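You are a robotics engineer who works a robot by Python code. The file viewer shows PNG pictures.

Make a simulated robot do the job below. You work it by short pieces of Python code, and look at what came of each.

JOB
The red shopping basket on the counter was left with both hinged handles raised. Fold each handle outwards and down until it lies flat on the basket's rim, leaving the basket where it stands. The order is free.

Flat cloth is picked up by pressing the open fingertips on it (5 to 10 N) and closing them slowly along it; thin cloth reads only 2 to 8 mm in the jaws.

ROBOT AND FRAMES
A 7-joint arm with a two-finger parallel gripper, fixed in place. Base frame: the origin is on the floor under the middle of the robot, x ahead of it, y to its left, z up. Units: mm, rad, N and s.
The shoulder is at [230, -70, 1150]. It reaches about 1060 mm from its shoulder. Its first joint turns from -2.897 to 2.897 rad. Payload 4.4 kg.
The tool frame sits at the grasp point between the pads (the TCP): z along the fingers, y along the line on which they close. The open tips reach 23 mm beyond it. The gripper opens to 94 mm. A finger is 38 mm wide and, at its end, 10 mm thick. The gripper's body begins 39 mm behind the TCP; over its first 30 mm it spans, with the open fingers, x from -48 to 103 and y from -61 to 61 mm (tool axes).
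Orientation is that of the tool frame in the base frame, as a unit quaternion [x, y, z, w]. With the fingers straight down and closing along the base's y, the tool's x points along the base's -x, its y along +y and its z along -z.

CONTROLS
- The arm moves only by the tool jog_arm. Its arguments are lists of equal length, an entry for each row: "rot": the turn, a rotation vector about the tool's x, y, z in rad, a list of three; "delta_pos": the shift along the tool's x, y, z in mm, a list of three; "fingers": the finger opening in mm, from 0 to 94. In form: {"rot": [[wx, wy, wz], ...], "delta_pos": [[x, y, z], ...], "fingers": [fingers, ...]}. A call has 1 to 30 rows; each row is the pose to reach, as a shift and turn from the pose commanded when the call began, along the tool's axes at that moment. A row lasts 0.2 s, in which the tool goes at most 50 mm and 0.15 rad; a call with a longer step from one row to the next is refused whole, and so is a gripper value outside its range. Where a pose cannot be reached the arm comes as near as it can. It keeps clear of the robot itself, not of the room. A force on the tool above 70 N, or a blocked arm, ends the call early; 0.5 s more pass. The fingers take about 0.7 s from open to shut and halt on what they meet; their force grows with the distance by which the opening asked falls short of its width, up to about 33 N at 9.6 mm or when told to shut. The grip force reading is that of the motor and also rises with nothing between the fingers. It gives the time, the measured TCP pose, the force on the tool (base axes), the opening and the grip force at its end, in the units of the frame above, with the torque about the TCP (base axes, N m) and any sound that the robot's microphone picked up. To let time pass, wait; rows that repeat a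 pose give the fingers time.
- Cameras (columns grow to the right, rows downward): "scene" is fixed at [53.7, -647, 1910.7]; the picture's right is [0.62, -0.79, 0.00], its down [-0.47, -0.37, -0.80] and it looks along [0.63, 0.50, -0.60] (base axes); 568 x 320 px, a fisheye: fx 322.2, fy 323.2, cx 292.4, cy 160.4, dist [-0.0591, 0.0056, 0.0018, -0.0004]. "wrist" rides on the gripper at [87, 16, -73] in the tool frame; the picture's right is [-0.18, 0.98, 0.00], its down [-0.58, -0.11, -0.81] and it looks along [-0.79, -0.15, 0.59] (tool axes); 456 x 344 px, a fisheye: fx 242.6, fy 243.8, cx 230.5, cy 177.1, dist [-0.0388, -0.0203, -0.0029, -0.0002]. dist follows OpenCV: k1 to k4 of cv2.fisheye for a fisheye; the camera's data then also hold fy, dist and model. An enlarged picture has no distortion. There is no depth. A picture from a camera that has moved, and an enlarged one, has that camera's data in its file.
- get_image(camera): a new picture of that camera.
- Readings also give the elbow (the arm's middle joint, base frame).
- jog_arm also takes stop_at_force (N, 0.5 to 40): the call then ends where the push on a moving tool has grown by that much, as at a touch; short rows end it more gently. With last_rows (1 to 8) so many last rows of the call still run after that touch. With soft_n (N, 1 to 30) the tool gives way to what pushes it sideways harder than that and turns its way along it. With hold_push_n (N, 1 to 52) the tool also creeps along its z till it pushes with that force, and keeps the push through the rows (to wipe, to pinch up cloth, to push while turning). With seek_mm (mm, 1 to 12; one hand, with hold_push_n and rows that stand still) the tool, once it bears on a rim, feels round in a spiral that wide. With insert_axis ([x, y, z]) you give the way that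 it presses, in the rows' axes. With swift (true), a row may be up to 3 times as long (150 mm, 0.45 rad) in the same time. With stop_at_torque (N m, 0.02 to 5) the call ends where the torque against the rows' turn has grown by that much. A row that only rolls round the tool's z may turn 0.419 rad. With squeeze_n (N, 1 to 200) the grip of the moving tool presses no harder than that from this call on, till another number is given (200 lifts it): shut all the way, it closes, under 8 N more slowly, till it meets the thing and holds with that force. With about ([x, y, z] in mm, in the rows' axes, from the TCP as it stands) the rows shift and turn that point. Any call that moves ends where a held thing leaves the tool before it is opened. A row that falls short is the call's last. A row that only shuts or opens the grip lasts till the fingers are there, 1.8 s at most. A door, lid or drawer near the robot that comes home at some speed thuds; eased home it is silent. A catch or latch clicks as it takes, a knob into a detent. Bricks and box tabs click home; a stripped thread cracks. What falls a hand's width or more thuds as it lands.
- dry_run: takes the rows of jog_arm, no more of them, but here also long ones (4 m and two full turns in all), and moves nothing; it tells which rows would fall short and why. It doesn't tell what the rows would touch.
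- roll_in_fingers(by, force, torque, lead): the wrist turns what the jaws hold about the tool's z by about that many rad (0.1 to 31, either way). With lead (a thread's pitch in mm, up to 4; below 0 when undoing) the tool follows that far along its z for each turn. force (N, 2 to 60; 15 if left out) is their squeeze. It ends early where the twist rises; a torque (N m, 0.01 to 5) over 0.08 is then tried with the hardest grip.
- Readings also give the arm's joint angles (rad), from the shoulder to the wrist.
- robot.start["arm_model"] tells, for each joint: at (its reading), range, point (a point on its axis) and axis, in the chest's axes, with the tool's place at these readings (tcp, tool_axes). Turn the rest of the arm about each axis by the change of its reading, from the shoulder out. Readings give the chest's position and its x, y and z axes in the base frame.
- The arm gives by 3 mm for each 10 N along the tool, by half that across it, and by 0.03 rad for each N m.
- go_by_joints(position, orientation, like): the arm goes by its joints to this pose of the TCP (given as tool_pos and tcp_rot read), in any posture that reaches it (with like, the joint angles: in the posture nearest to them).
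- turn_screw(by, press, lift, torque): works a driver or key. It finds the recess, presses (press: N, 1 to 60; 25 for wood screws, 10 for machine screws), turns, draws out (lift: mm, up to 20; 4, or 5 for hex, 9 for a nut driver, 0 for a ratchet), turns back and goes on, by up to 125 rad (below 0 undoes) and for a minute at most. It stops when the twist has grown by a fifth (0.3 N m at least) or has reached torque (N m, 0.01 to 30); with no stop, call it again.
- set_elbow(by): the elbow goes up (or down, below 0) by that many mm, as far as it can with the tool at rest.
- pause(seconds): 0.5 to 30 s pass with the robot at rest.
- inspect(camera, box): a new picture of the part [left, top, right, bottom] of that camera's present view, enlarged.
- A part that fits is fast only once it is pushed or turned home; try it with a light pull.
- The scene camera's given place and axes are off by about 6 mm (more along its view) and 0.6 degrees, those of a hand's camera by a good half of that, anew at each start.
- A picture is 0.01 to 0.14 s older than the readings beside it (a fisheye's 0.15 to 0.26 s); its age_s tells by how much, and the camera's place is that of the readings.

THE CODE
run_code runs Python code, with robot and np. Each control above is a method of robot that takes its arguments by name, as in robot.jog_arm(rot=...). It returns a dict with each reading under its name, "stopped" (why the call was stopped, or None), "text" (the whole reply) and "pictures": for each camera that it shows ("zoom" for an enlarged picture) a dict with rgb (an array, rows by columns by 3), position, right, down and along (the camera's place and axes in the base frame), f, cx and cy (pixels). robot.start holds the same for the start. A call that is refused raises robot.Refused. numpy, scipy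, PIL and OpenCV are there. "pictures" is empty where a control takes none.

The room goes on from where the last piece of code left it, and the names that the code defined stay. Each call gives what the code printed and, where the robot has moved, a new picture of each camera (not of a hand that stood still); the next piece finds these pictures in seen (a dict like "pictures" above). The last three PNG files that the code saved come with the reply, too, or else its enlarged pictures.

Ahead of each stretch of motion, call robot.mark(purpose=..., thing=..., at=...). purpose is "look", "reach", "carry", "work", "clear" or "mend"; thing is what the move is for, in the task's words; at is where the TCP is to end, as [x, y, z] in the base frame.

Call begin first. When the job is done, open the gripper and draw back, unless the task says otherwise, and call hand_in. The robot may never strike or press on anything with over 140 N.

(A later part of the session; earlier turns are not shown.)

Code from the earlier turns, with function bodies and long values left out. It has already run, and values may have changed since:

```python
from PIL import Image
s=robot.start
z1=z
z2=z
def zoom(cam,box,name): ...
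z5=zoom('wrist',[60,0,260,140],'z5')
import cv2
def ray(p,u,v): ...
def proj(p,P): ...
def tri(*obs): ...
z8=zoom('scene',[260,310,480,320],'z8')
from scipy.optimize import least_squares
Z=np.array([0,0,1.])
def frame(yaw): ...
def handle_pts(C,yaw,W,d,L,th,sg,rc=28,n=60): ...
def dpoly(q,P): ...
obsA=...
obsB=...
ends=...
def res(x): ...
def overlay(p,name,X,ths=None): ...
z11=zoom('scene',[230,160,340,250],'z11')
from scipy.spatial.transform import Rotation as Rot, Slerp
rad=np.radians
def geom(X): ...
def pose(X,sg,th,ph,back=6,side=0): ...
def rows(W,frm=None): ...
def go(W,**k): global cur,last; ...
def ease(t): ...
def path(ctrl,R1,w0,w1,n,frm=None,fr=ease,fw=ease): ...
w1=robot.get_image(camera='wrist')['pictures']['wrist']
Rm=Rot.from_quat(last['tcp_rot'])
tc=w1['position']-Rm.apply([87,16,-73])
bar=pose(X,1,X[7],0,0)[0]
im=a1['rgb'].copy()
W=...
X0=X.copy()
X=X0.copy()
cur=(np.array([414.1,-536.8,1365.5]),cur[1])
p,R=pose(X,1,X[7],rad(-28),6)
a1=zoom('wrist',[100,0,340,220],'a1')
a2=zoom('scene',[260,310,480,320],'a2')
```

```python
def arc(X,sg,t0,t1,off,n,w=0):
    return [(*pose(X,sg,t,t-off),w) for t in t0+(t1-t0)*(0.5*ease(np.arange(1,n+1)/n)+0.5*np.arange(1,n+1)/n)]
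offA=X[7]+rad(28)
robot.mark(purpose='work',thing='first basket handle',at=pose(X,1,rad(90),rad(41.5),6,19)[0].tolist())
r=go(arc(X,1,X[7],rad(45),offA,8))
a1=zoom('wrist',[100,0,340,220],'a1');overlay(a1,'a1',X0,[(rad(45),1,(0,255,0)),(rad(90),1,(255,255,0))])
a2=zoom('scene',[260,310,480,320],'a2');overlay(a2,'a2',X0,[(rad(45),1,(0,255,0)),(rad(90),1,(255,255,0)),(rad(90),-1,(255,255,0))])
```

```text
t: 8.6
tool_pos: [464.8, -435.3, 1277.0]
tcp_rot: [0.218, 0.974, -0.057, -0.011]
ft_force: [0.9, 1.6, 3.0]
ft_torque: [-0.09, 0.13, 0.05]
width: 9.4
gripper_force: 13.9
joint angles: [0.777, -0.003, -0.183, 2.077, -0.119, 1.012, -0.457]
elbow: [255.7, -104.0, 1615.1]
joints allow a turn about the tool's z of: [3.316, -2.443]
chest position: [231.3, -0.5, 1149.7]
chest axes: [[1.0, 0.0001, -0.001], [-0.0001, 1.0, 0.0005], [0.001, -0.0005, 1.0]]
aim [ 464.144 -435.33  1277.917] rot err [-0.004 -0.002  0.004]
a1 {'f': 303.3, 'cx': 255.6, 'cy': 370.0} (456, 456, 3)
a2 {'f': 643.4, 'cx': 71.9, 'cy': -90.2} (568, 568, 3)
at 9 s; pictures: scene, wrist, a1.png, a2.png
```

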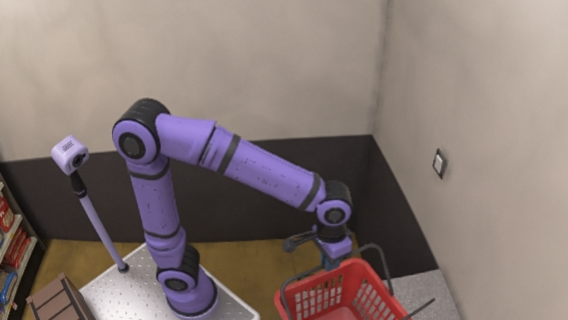

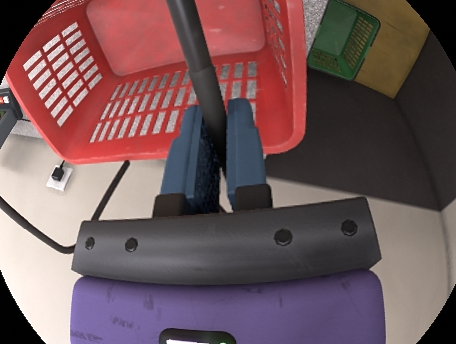

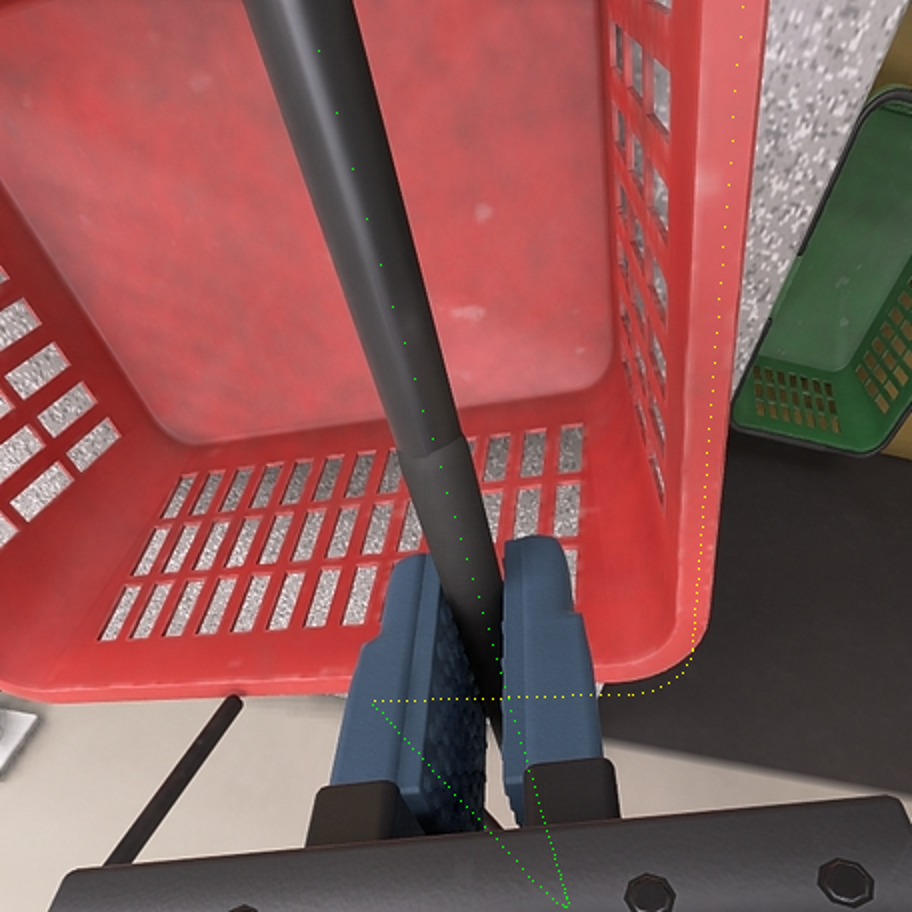

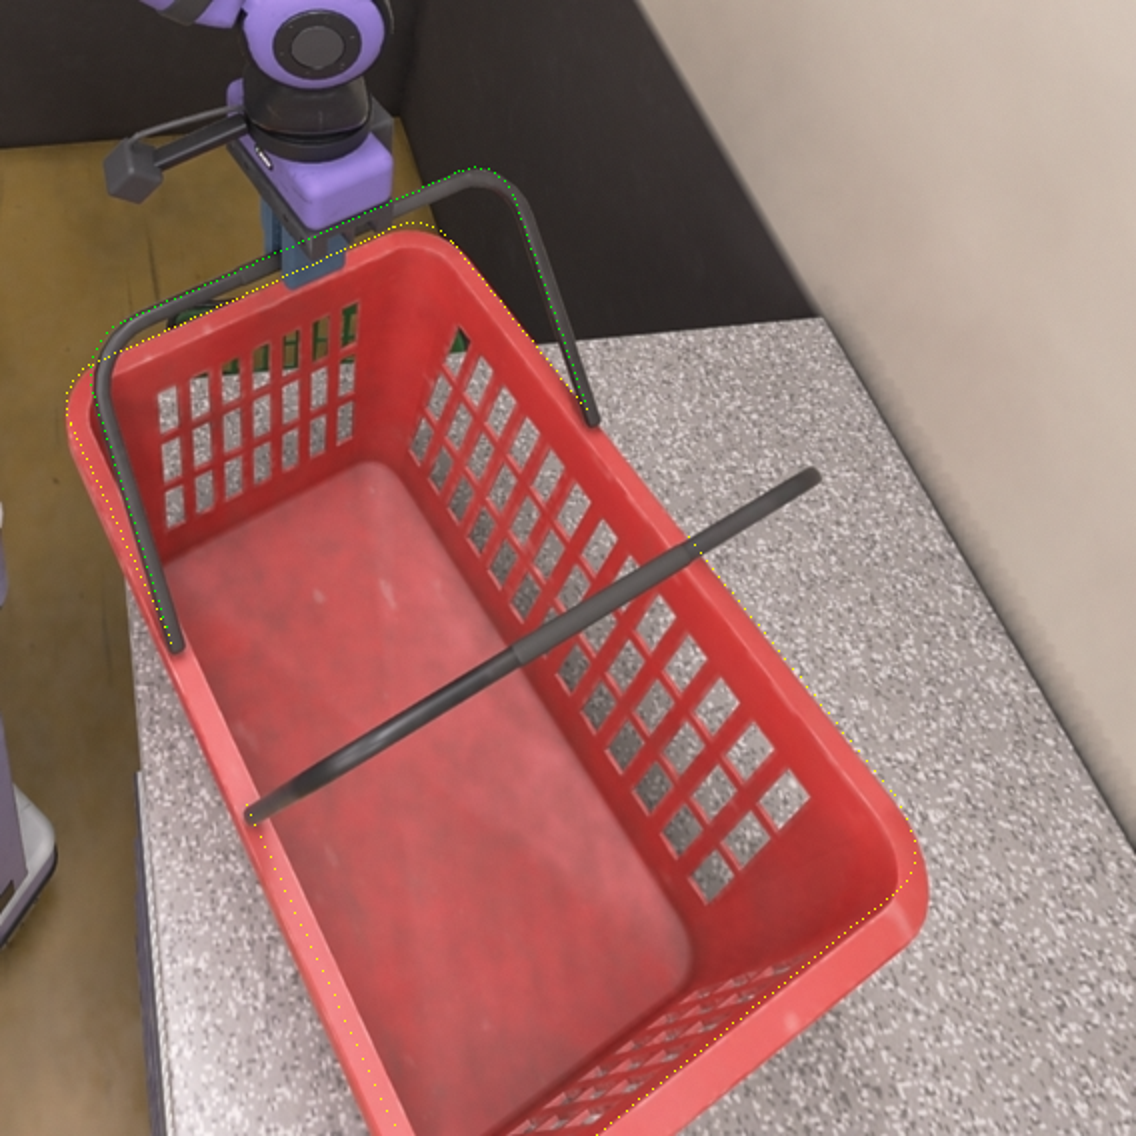

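```python
def onplane(p,u,v,z):
    o,d=ray(p,u,v);return o+d*(z-o[2])/d[2]
def shift(pa,pb,show=True):
    ga=cv2.cvtColor(pa['rgb'],cv2.COLOR_RGB2GRAY);gb=cv2.cvtColor(pb['rgb'],cv2.COLOR_RGB2GRAY)
    h,u=frame(X0[3])
    for n,q,z in [('far- corner',(455,445),1152),('near+ corner',(36,190),1152),('far+ corner',(210,114),1152),('holes far-',(385,390),1100),('bottom spot',(172,292),915)]:
        a=np.array([[q]],np.float32)
        b,st,e=cv2.calcOpticalFlowPyrLK(pa['rgb'],pb['rgb'],a,None,winSize=(31,31),maxLevel=2)
        dd=onplane(pb,*b[0,0],z)-onplane(pa,*q,z);print(n,b[0,0]-q,'h %.1f u %.1f'%(dd@h,dd@u))
shift(z8,a2)
h,u=frame(X0[3])
def inb(P): return np.array([(P-X0[:3])@h,(P-X0[:3])@u,P[2]-X0[2]])
for n,a,b in[('An',(176,638),(179,648)),('Af',(586,410),(593,421)),('Bn',(248,802),(252,816))]:
    print(n,inb(onplane(z8,a[0]/2,a[1]/2,1157)),inb(onplane(a2,b[0]/2,b[1]/2,1157)))
b1=zoom('wrist',[0,0,320,280],'b1')
overlay(b1,'b1',X0,[(rad(45),1,(0,255,0)),(X0[8],-1,(0,255,255)),(rad(90),1,(255,255,0)),(rad(90),-1,(255,255,0))])
b2=zoom('scene',[270,230,400,320],'b2')
b3=zoom('wrist',[0,40,100,200],'b3')
```

```text
far- corner [ 5.276 10.723] h -2.5 u -7.5
near+ corner [2.021 4.158] h 0.1 u -6.1
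far+ corner [2.666 3.701] h -0.3 u -6.5
holes far- [3.99 9.53] h -2.9 u -7.9
bottom spot [2.369 4.449] h -0.3 u -6.5
An [-138.76    40.145   -0.43 ] [-139.536   35.225   -0.43 ]
Af [142.104  40.898  -0.43 ] [141.142  33.704  -0.43 ]
Bn [-140.58   -39.017   -0.43 ] [-141.646  -44.702   -0.43 ]
b1 {'f': 106.3, 'cx': 227.8, 'cy': 227.8} (456, 456, 3)
b2 {'f': 1214.3, 'cx': 93.6, 'cy': -200.4} (568, 568, 3)
b3 {'f': 197.8, 'cx': 424.0, 'cy': 424.0} (456, 456, 3)
at 9 s; pictures: b1.png, b2.png, b3.png
```

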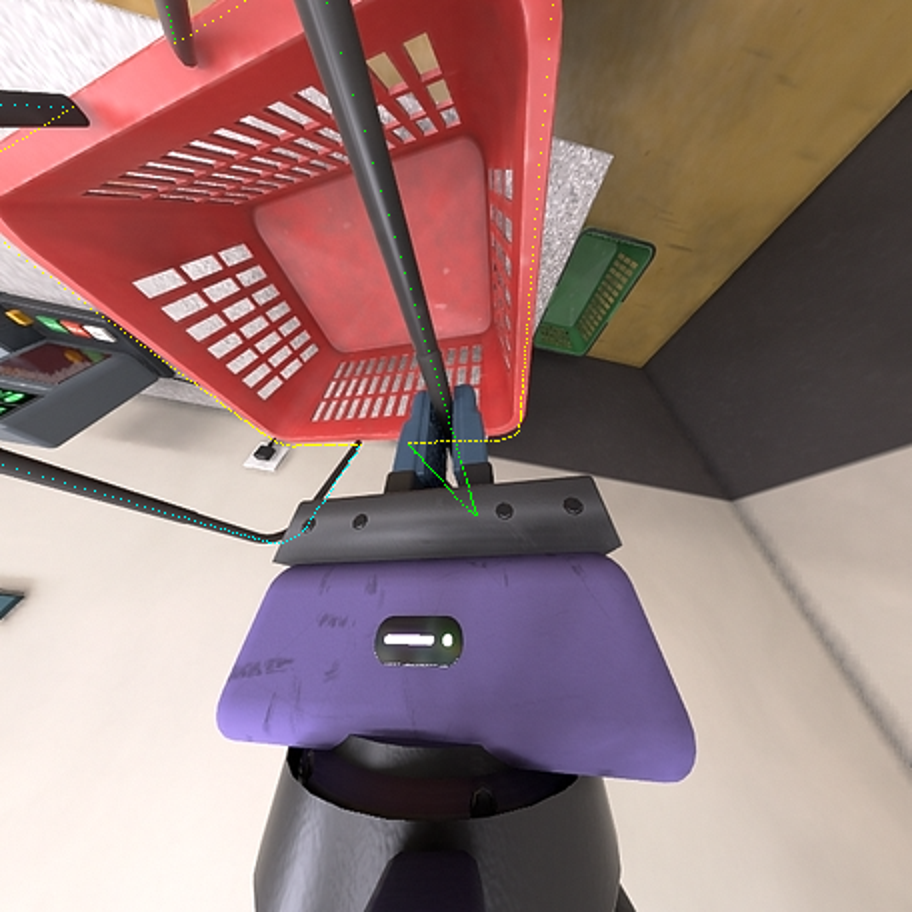

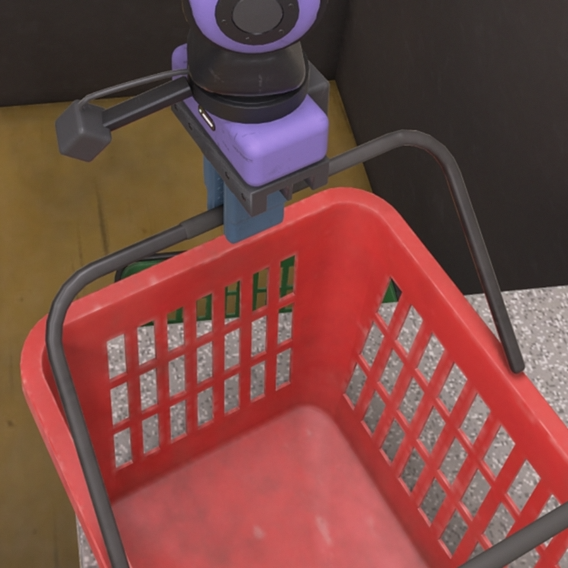

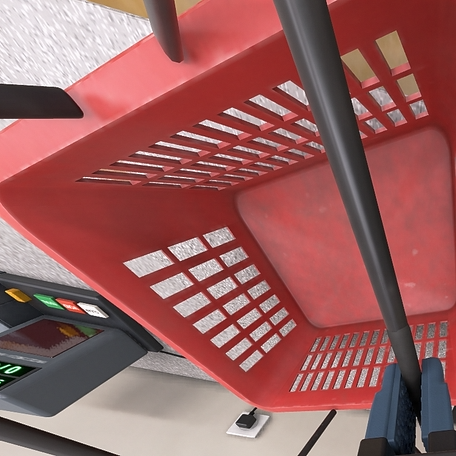

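```python
W=arc(X,1,rad(45),rad(79),offA,8)
W=[(p+u*5*min(1,(i+1)/5),R,w) for i,(p,R,w) in enumerate(W)]
robot.mark(purpose='work',thing='first basket handle',at=(pose(X,1,rad(90),rad(41.5),6,19)[0]+5*u).tolist())
r=go(W)
ths=[(rad(79),1,(0,255,0)),(rad(90),1,(255,255,0)),(rad(90),-1,(255,255,0)),(X0[8],-1,(0,255,255))]
a1=zoom('wrist',[100,0,340,220],'a1');overlay(a1,'a1',X0,ths)
a2=zoom('scene',[260,310,480,320],'a2');overlay(a2,'a2',X0,ths)
b2=zoom('scene',[270,230,380,320],'b2')
shift(z8,a2)
```

```text
t: 10.6
tool_pos: [489.3, -387.7, 1191.9]
tcp_rot: [0.207, 0.915, -0.338, -0.076]
ft_force: [-0.1, -1.3, -0.1]
ft_torque: [-0.15, -0.11, 0.0]
width: 9.4
gripper_force: 12.9
joint angles: [0.595, 0.063, -0.01, 2.365, -0.993, 0.871, 0.569]
elbow: [289.4, -110.5, 1610.8]
joints allow a turn about the tool's z of: [2.443, -3.491]
chest position: [231.4, -0.6, 1149.7]
chest axes: [[1.0, -0.0001, -0.0011], [0.0001, 1.0, 0.0006], [0.0011, -0.0006, 1.0]]
aim [ 486.766 -387.755 1192.898] rot err [-0.001 -0.    -0.001]
a1 {'f': 303.3, 'cx': 255.6, 'cy': 370.0} (456, 456, 3)
a2 {'f': 643.4, 'cx': 71.9, 'cy': -90.2} (568, 568, 3)
b2 {'f': 1458.0, 'cx': 112.5, 'cy': -289.8} (568, 568, 3)
far- corner [ 4.569 12.909] h -4.4 u -8.3
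near+ corner [2.916 3.691] h 1.3 u -6.0
far+ corner [3.306 4.327] h -0.1 u -7.8
holes far- [ 3.92  10.682] h -3.7 u -8.5
bottom spot [2.807 4.502] h 0.3 u -6.8
at 11 s; pictures: scene, wrist, a1.png, a2.png, b2.png
```

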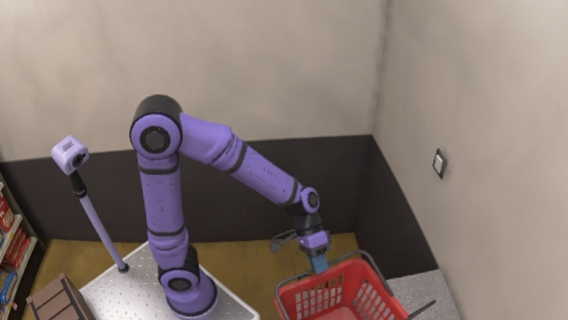

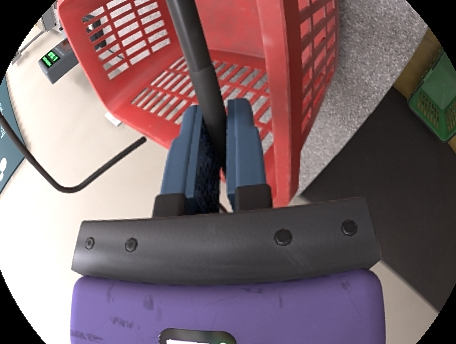

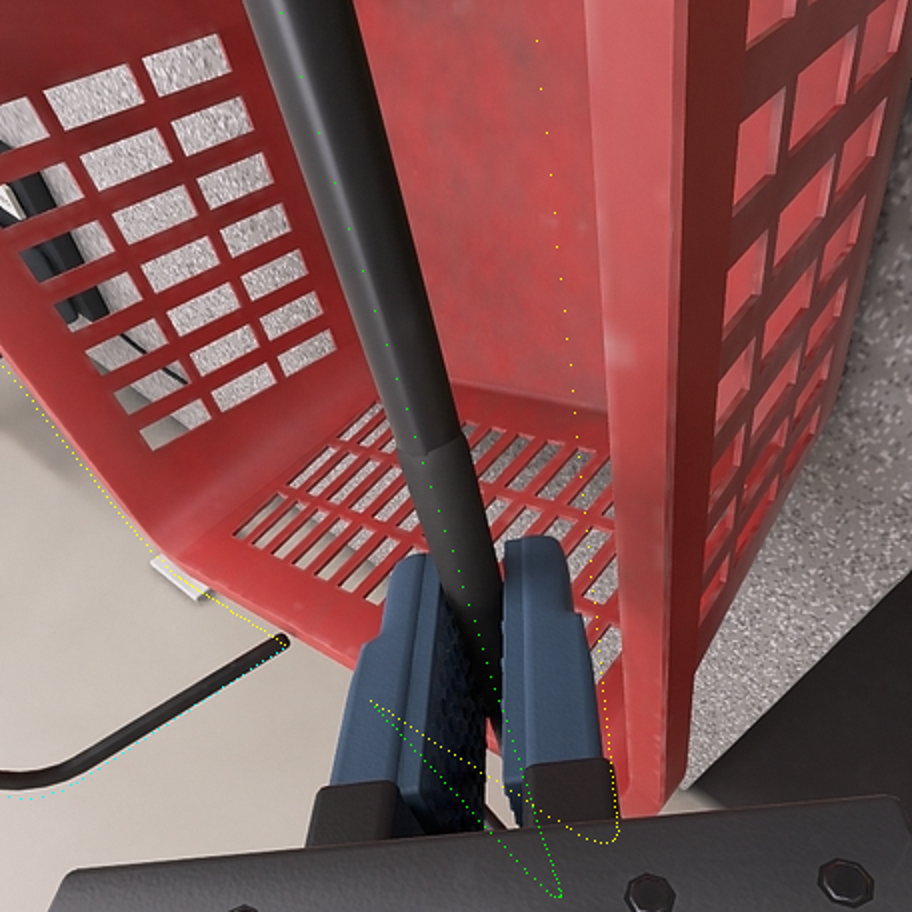

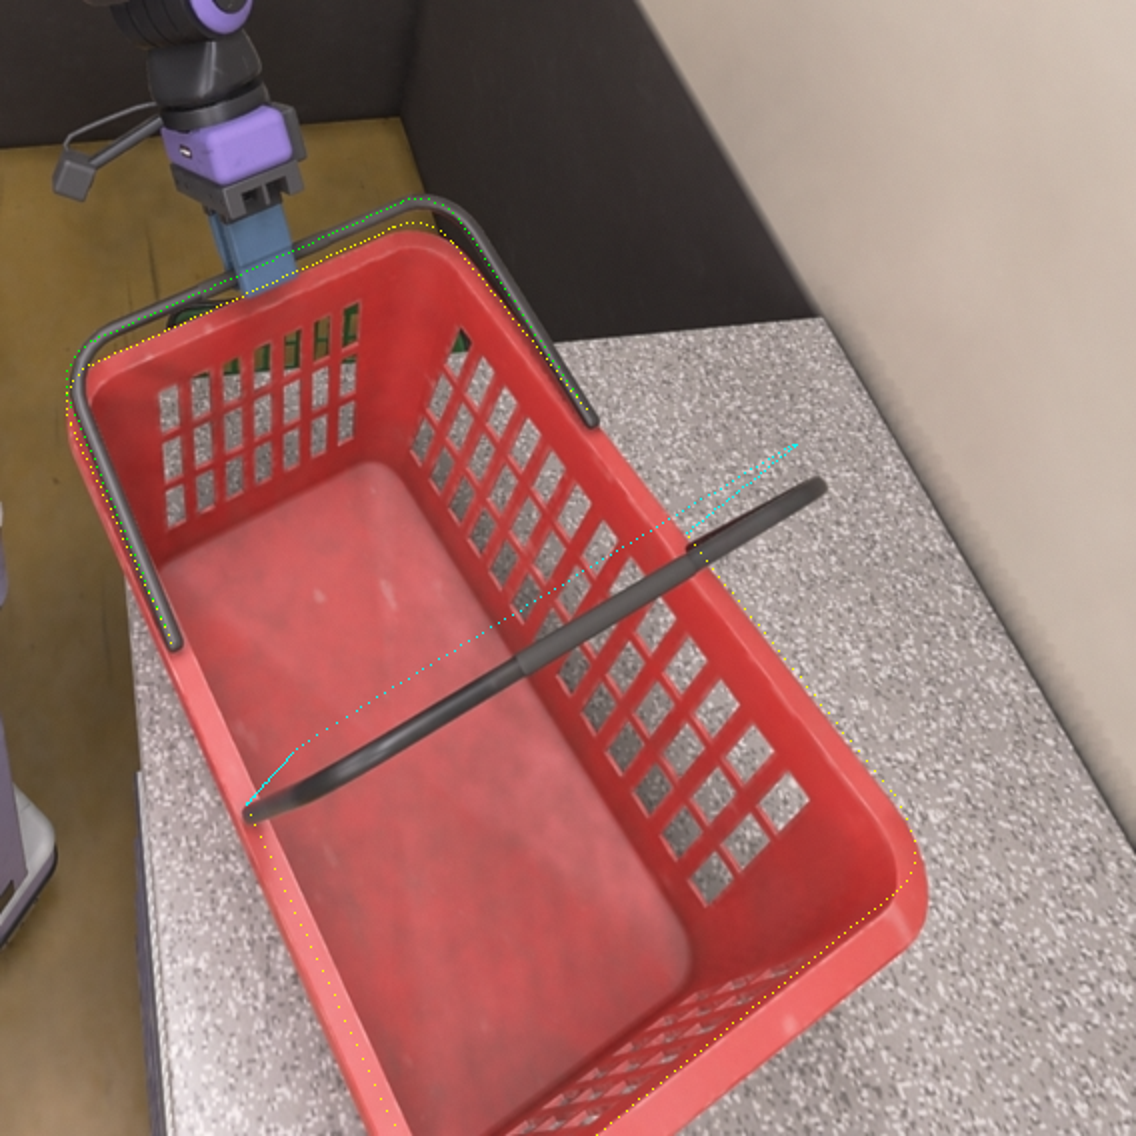

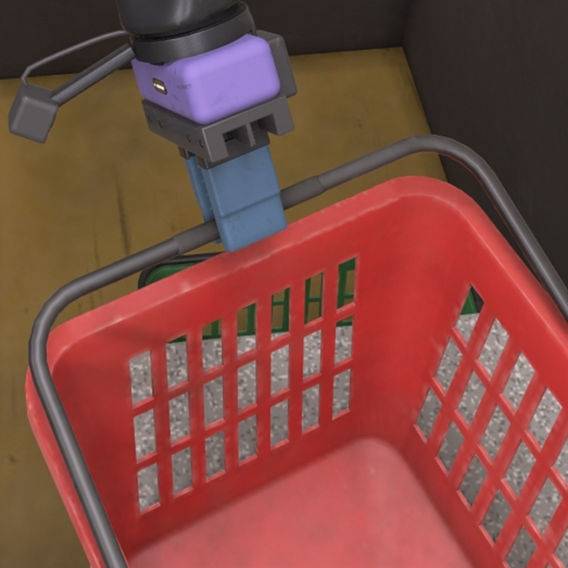

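```python
XA=X.copy(); XA[:3]+=5*u
ph=rad(79)-offA
W=[(*pose(XA,1,rad(79),ph,6,0),22)]+[(*pose(XA,1,rad(79),ph,b,sd),w) for b,sd,w in((8,2,34),(10,8,46),(11,15,56),(11,20,56))]
robot.mark(purpose='work',thing='first basket handle',at=pose(XA,1,rad(90),ph,11,23)[0].tolist())
r=go(W)
a1=zoom('wrist',[100,0,340,220],'a1');overlay(a1,'a1',X0,ths)
a2=zoom('scene',[260,310,480,320],'a2');overlay(a2,'a2',X0,ths)
b2=zoom('scene',[270,230,380,320],'b2')
shift(z8,a2)
```

```text
t: 12.1
tool_pos: [496.3, -371.3, 1183.8]
tcp_rot: [0.207, 0.915, -0.338, -0.076]
ft_force: [0.2, -0.7, -0.2]
ft_torque: [0.0, 0.0, -0.01]
width: 55.7
gripper_force: 0.0
joint angles: [0.567, 0.073, 0.01, 2.381, -0.988, 0.887, 0.618]
elbow: [291.9, -109.1, 1611.5]
joints allow a turn about the tool's z of: [2.269, -3.491]
chest position: [231.5, -0.5, 1149.7]
chest axes: [[1.0, 0.0, -0.0011], [0.0, 1.0, 0.0005], [0.0011, -0.0005, 1.0]]
aim [ 494.693 -371.085 1183.718] rot err [-0.001 -0.    -0.001]
a1 {'f': 303.3, 'cx': 255.6, 'cy': 370.0} (456, 456, 3)
a2 {'f': 643.4, 'cx': 71.9, 'cy': -90.2} (568, 568, 3)
b2 {'f': 1458.0, 'cx': 112.5, 'cy': -289.8} (568, 568, 3)
far- corner [ 4.233 12.42 ] h -4.4 u -7.9
near+ corner [11.751  6.123] h 9.8 u -13.8
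far+ corner [ 5.214 11.382] h -4.5 u -18.1
holes far- [ 3.555 10.273] h -3.8 u -8.1
bottom spot [2.631 4.199] h 0.3 u -6.4
at 12 s; pictures: scene, wrist, a1.png, a2.png, b2.png
```

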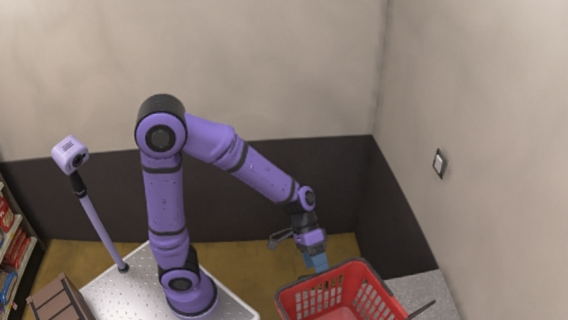

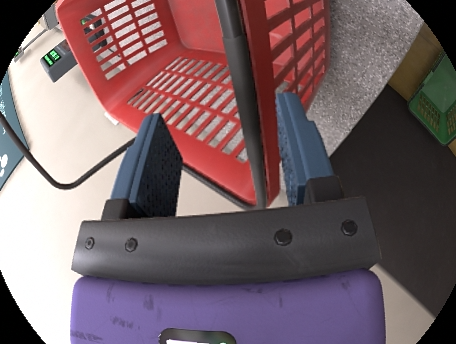

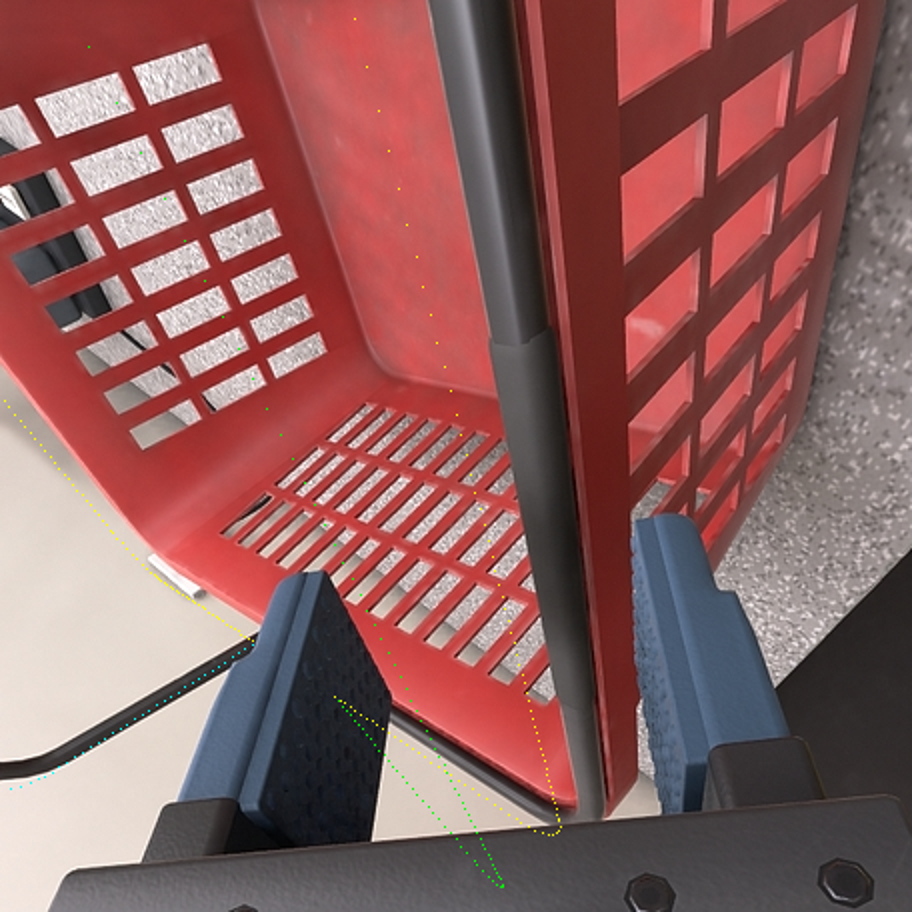

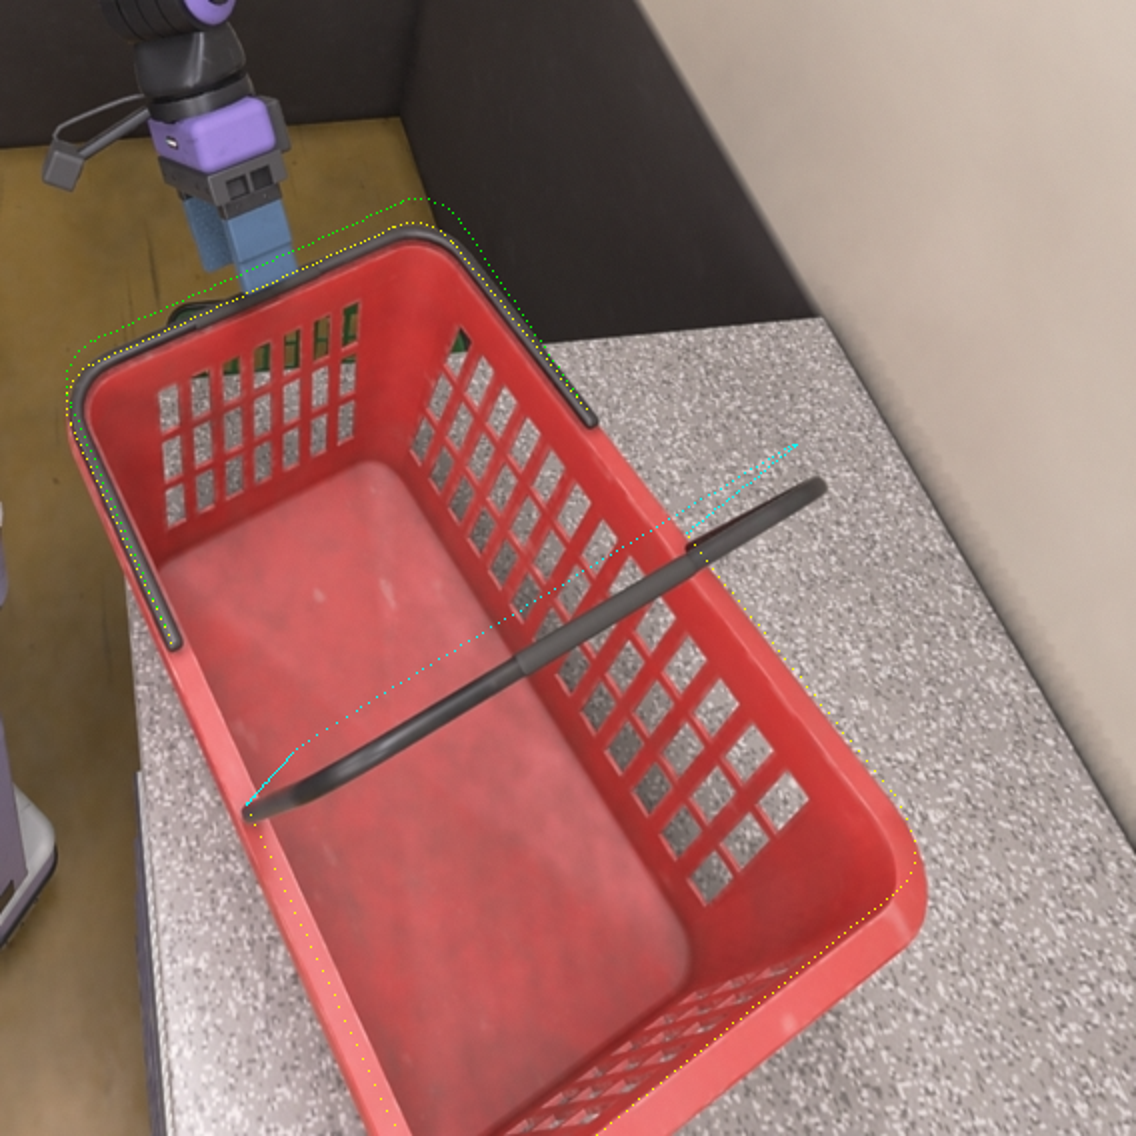

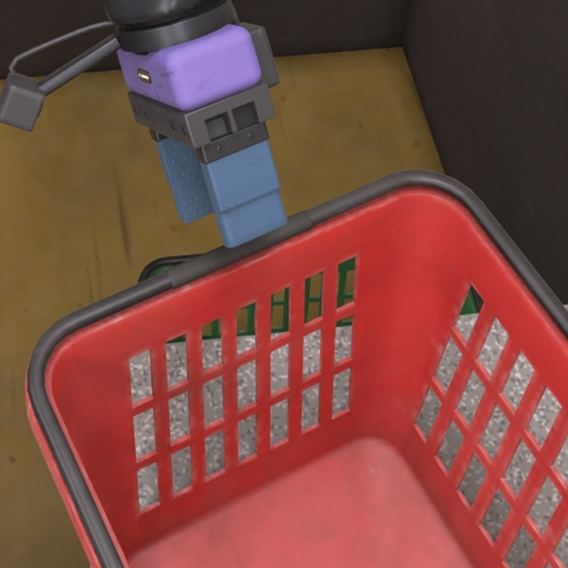

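```python
c1=zoom('wrist',[200,0,300,120],'c1')
c2=zoom('wrist',[0,60,140,220],'c2')
c3=zoom('scene',[270,290,450,320],'c3')
```

```text
c1 {'f': 619.8, 'cx': 158.9, 'cy': 604.2} (456, 456, 3)
c2 {'f': 185.9, 'cx': 398.4, 'cy': 398.4} (456, 456, 3)
c3 {'f': 824.5, 'cx': 63.5, 'cy': -147.7} (568, 568, 3)
at 12 s; pictures: c1.png, c2.png, c3.png
```

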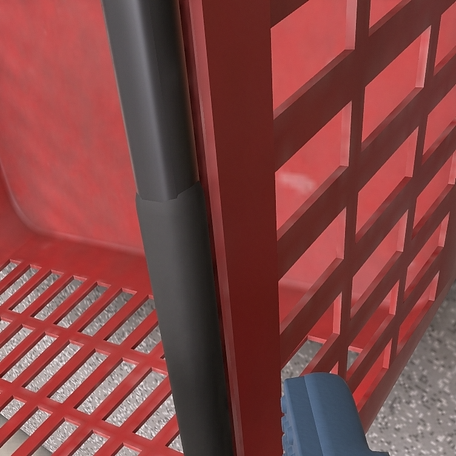

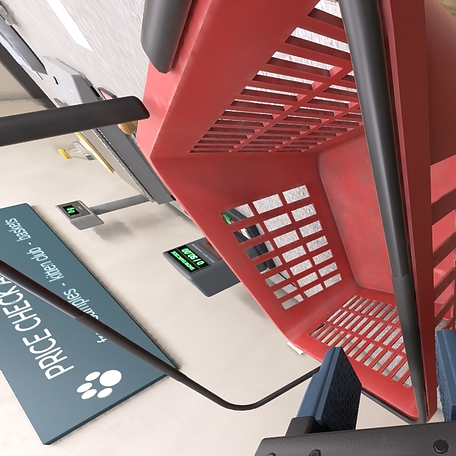

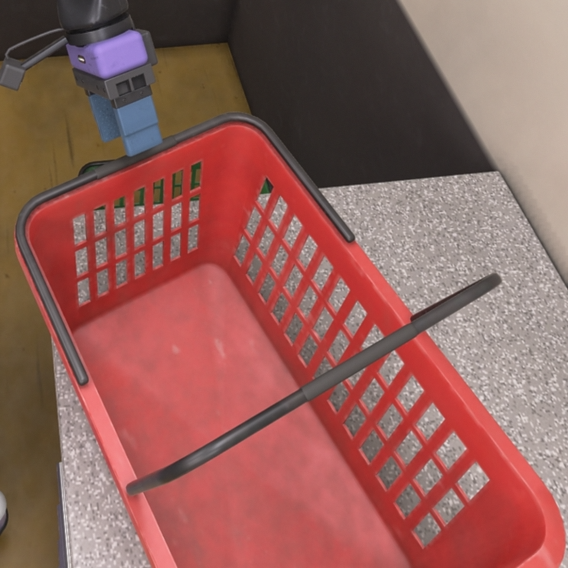

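```python
def adj(p,cs,cw):
    c=cs if p['position'][2]>1800 else cw
    M=np.stack([p['right'],p['down'],p['along']],1); M2=M@Rot.from_rotvec(c[3:]).as_matrix()
    q=dict(p);q.update(position=p['position']+M@c[:3],right=M2[:,0],down=M2[:,1],along=M2[:,2]);return q
Mt=np.stack([Rot.from_quat(s['tcp_rot']).inv().apply(z2[k]) for k in('right','down','along')],1)
def toolof(p):
    M=np.stack([p['right'],p['down'],p['along']],1);R=Rot.from_matrix(M@np.linalg.inv(Mt));return p['position']-R.apply([87,16,-73]),R
obsA2=[(c3,[(50,310),(25,250),(60,190),(100,172),(175,141),(215,123),(290,159),(325,205)]),(c1,[(142,0),(168,198),(207,450)]),(c2,[(167,20),(360,20),(402,278),(419,390),(385,399)])]
obsB2=[(c3,[(230,438),(305,395),(415,328),(470,293),(160,478)]),(c2,[(10,131),(80,117),(30,286),(110,336),(176,374),(215,398),(290,387)])]
ends2=[(1,-1,c3,(82,379)),(1,1,c3,(351,238)),(-1,-1,c3,(133,488)),(1,-1,c2,(160,55)),(-1,-1,c2,(135,108))]
obsA0=obsA+[(w1,[(205,5),(213,31),(231,103),(247,170),(215,165)])]
pre=dict(w1);pre.pop('model');pre.update(f=303.3,fy=303.3,cx=255.6,cy=370.0)
fing=[(pre,pre,[19,-21.5,23],(179,283)),(pre,pre,[19,21.5,23],(299,262)),(a1,a1,[19,-27.9,23],(163,286)),(a1,a1,[19,27.9,23],(318,259)),
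      (z11,z2,[19,-52,23],(390,442)),(z11,z2,[19,52,23],(188,317)),(b2,a1,[19,-33,23],(226,247)),(b2,a1,[19,33,23],(183,221))]
def res2(x):
    cs,cw=x[9:15],x[15:21];r=[]
    C=x[:3];yaw,Wd,d,L,ta,tb=x[3:9]
    for C_,yaw_,ta_,tb_,oa,ob,en in((C,yaw,ta,tb,obsA0,obsB,ends),(C+[x[21],x[22],0],yaw+x[23],x[25],x[24],obsA2,obsB2,ends2)):
        for obs,th,sg in((oa,ta_,1),(ob,tb_,-1)):
            P=handle_pts(C_,yaw_,Wd,d,L,th,sg,n=20)
            for p,qs in obs:
                pa=adj(p,cs,cw)
                for q in qs:
                    o,dd=ray(pa,*q);V=P-o;V=V-np.outer(V@dd,dd);r.append(dpoly(np.zeros(3),V))
        h_,u_=frame(yaw_)
        for sg,e,p,q in en:
            o,dd=ray(adj(p,cs,cw),*q);r+=list(np.cross(C_+sg*d*u_+e*Wd*h_-o,dd)/1.5)
    for p,pw,t,q in fing:
        tp,tR=toolof(pw);o,dd=ray(adj(p,cs,cw),*q);r+=list(np.cross(tp+tR.apply(t)-o,dd)/1.2)
    r+=list(cs[:3]/5)+list(cs[3:]/0.008)+list(cw[:3]/3)+list(cw[3:]/0.005)
    return np.array(r)
x0=np.r_[X0,np.zeros(12),-4,-6,-0.01,rad(14),rad(90)]
f2=least_squares(res2,x0,loss='soft_l1',x_scale=np.r_[1,1,1,.005,1,1,1,.005,.005,[1,1,1,.002,.002,.002]*2,1,1,.005,.005,.005])
x=f2.x;print(x[:9],np.degrees(x[[3,7,8,23,24,25]]),x[9:15],x[15:21],x[21:23],np.sqrt(np.mean(res2(x)**2)))
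XB=x[:9].copy();XB[:2]+=x[21:23];XB[3]+=x[23];XB[8]=x[24];print(XB,pose(XB,-1,XB[8],0,0)[0])
```

```text
[ 405.074 -575.789 1145.479   -0.43   144.77    40.756  167.784    0.169
    0.175] [-24.609   9.674  10.011  -0.509  14.517  91.382] [-2.736  0.419 -9.216  0.004 -0.007 -0.013] [ 1.477 -0.235  2.134 -0.004  0.009  0.003] [-1.931 -4.263] 1.0417694816834662
[ 403.142 -580.052 1145.479   -0.438  144.77    40.756  167.784    0.169
    0.253] [ 367.988 -655.035 1307.906]
at 12 s; pictures: none, as the robot has not moved
```

```python
cur=(np.array(last['tool_pos'],float)*0.5+toolof(a1)[0]*0.5,cur[1]);print(cur[0])
offB=rad(44);phB=XB[8]-offB
p,R=pose(XB,-1,XB[8],phB,52)
W=path([cur[0]+[0,0,90],p+110*u+[0,0,20]],R,56,44,15)
chk=[W[-1]]+[(*pose(XB,-1,t,t-offB,10),44) for t in(XB[8],rad(30),rad(50),rad(70),rad(82))]+[(*pose(XB,-1,rad(82),rad(82)-offB,20,15),56),(*pose(XB,-1,rad(55),rad(20),80,15),56)]
print(robot.dry_run(**rows(chk))['text'])
robot.mark(purpose='reach',thing='second basket handle',at=pose(XB,-1,XB[8],phB,10)[0].tolist())
r=go(W)
d1=zoom('wrist',[100,0,340,220],'d1');overlay(adj(d1,x[9:15],x[15:21]),'d1',XB,[(XB[8],-1,(0,255,255)),(rad(90),-1,(255,255,0))])
d2=zoom('scene',[270,290,450,320],'d2');overlay(adj(d2,x[9:15],x[15:21]),'d2',XB,[(XB[8],-1,(0,255,255)),(rad(90),-1,(255,255,0)),(rad(90),1,(255,255,0))])
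tp,tR=toolof(d1);print(tp,'bar in tool',tR.inv().apply(pose(XB,-1,XB[8],0,0)[0]-tp))
```

```text
[ 496.529 -371.296 1183.948]
every row is in reach
t: 15.5
tool_pos: [426.4, -533.0, 1372.7]
tcp_rot: [0.212, 0.944, -0.249, -0.056]
ft_force: [0.2, -1.2, -0.4]
ft_torque: [0.0, -0.02, -0.02]
width: 45.7
gripper_force: 0.0
joint angles: [0.764, 0.002, -0.262, 1.885, -0.506, 1.014, -0.367]
elbow: [251.2, -106.6, 1615.1]
joints allow a turn about the tool's z of: [3.316, -2.618]
chest position: [231.3, -0.7, 1149.7]
chest axes: [[1.0, 0.0, -0.0009], [0.0, 1.0, 0.0007], [0.0009, -0.0007, 1.0]]
aim [ 426.089 -532.522 1373.173] rot err [-0.001  0.001 -0.003]
d1 {'f': 303.3, 'cx': 255.6, 'cy': 370.0} (456, 456, 3)
d2 {'f': 824.5, 'cx': 63.5, 'cy': -147.7} (568, 568, 3)
[ 424.741 -534.483 1372.702] bar in tool [ -0.223 -83.14  122.637]
at 16 s; pictures: scene, wrist, d1.png, d2.png
```

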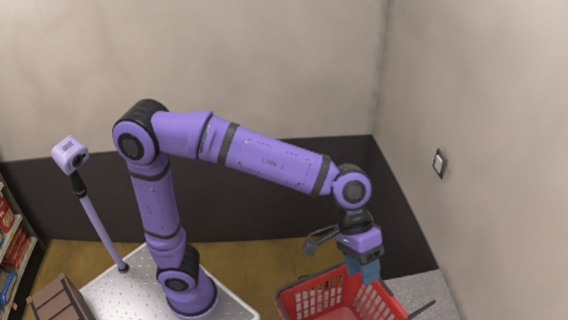

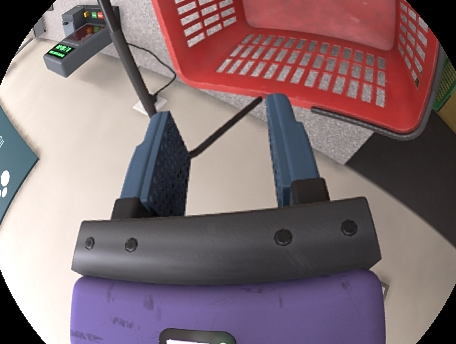

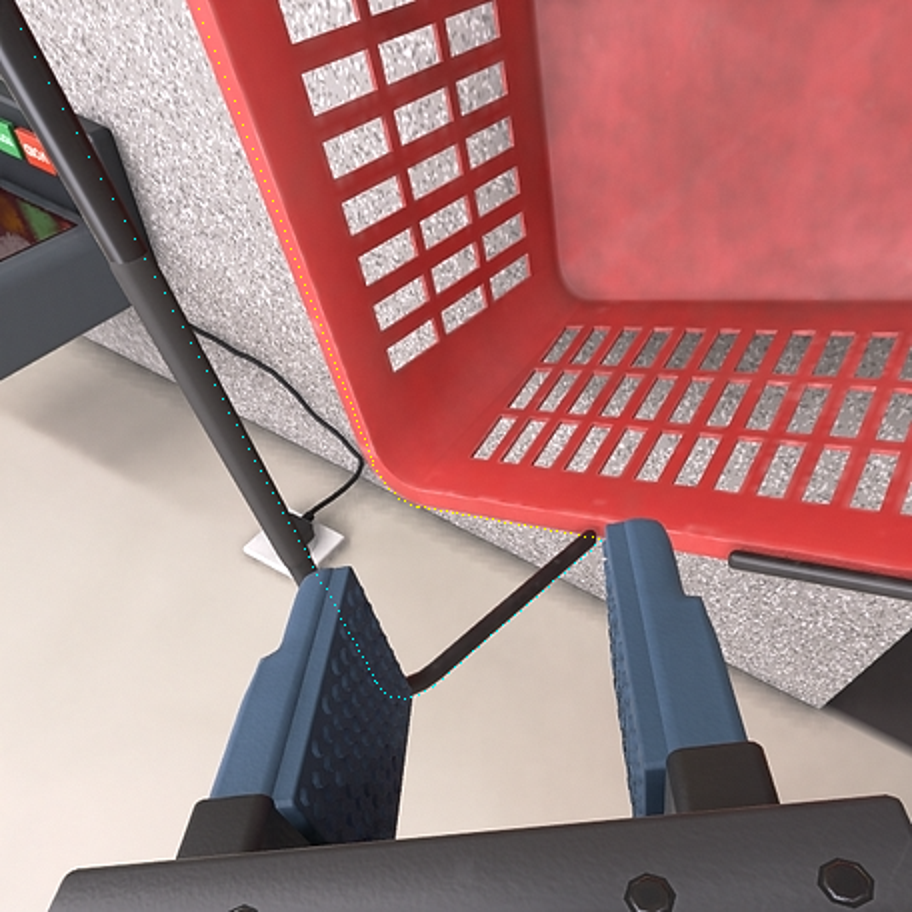

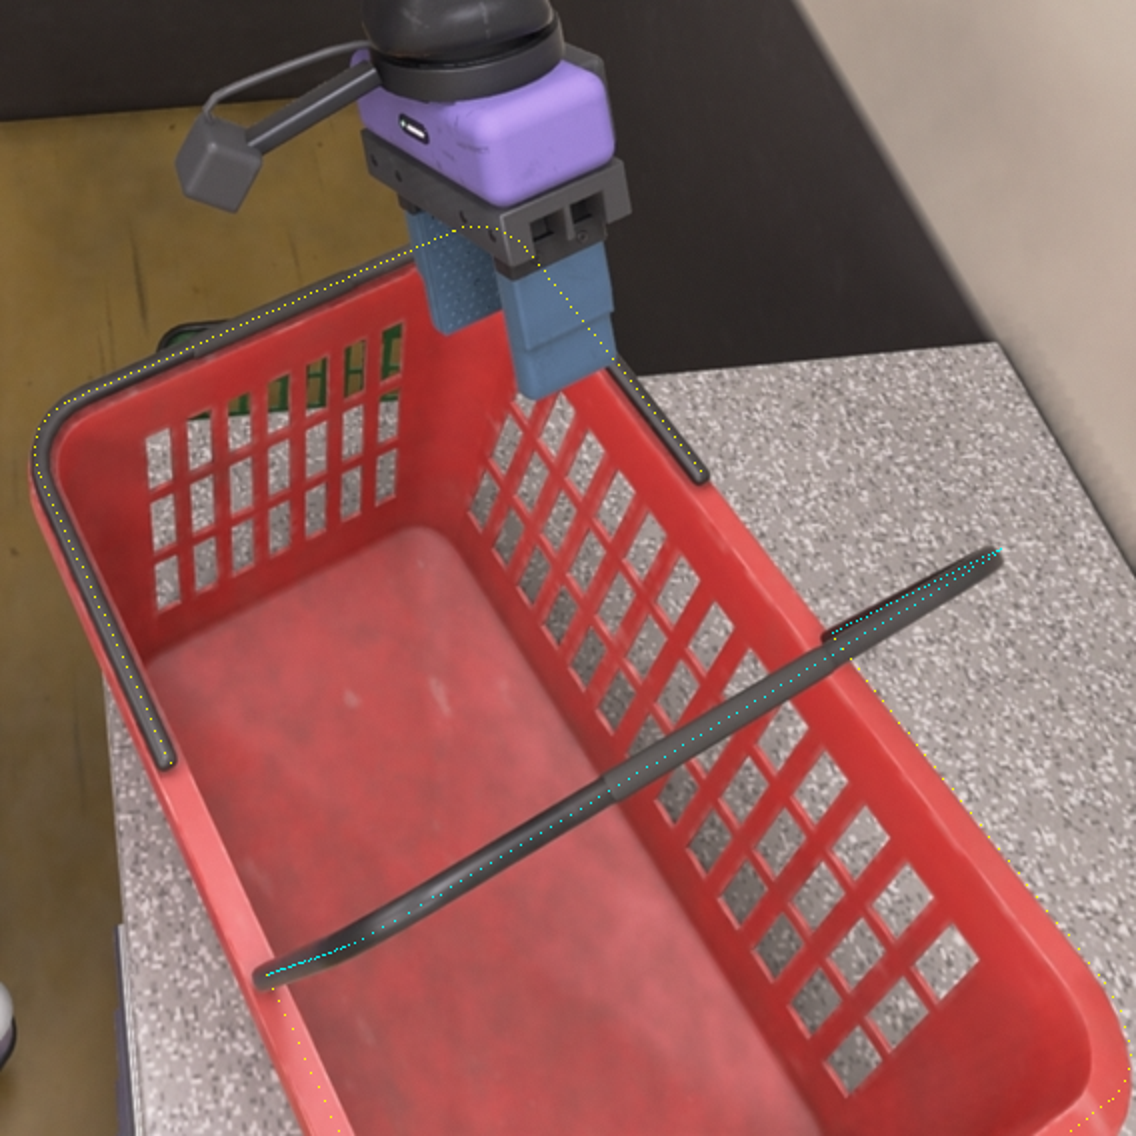

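```python
XB2=XB.copy(); hB,uB=frame(XB[3]); XB2[:3]+=-1.0*uB+1.0*Z
p,R=pose(XB2,-1,XB[8],phB,9)
robot.mark(purpose='reach',thing='second basket handle',at=p.tolist())
r=go(path([pose(XB2,-1,XB[8],phB,80)[0],p],R,44,32,9,fw=lambda t:float(t>0.8))+[(p,R,0)],squeeze_n=10)
def look(t):
    global d1,d2
    d1=zoom('wrist',[100,0,340,220],'d1');overlay(adj(d1,x[9:15],x[15:21]),'d1',XB,[(t,-1,(0,255,255)),(rad(90),-1,(255,255,0))])
    d2=zoom('scene',[260,310,480,320],'d2');overlay(adj(d2,x[9:15],x[15:21]),'d2',XB,[(t,-1,(0,255,255)),(rad(90),-1,(255,255,0)),(rad(90),1,(255,255,0))])
    shift(z8,d2)
look(XB[8])
```

```text
t: 20.3
tool_pos: [368.4, -651.8, 1315.5]
tcp_rot: [0.211, 0.944, -0.248, -0.056]
ft_force: [0.6, 1.3, -2.5]
ft_torque: [-0.05, -0.08, -0.05]
width: 9.8
gripper_force: 17.0
joint angles: [0.976, 0.213, -0.305, 1.778, -0.387, 0.81, -0.602]
elbow: [296.5, -192.0, 1596.0]
joints allow a turn about the tool's z of: [4.712, -2.443]
chest position: [231.2, -1.0, 1149.3]
chest axes: [[1.0, 0.0, -0.001], [0.0, 1.0, 0.001], [0.001, -0.001, 1.0]]
aim [ 369.444 -651.93  1316.741] rot err [ 0.001  0.001 -0.002]
d1 {'f': 303.3, 'cx': 255.6, 'cy': 370.0} (456, 456, 3)
d2 {'f': 643.4, 'cx': 71.9, 'cy': -90.2} (568, 568, 3)
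far- corner [ 4.426 12.669] h -4.4 u -8.1
near+ corner [12.17  6.74] h 9.9 u -14.7
far+ corner [ 36.688 -43.341] h 93.7 u 37.8
holes far- [ 3.721 10.532] h -3.8 u -8.4
bottom spot [3.424 5.282] h 0.5 u -8.1
at 20 s; pictures: scene, wrist, d1.png, d2.png
```

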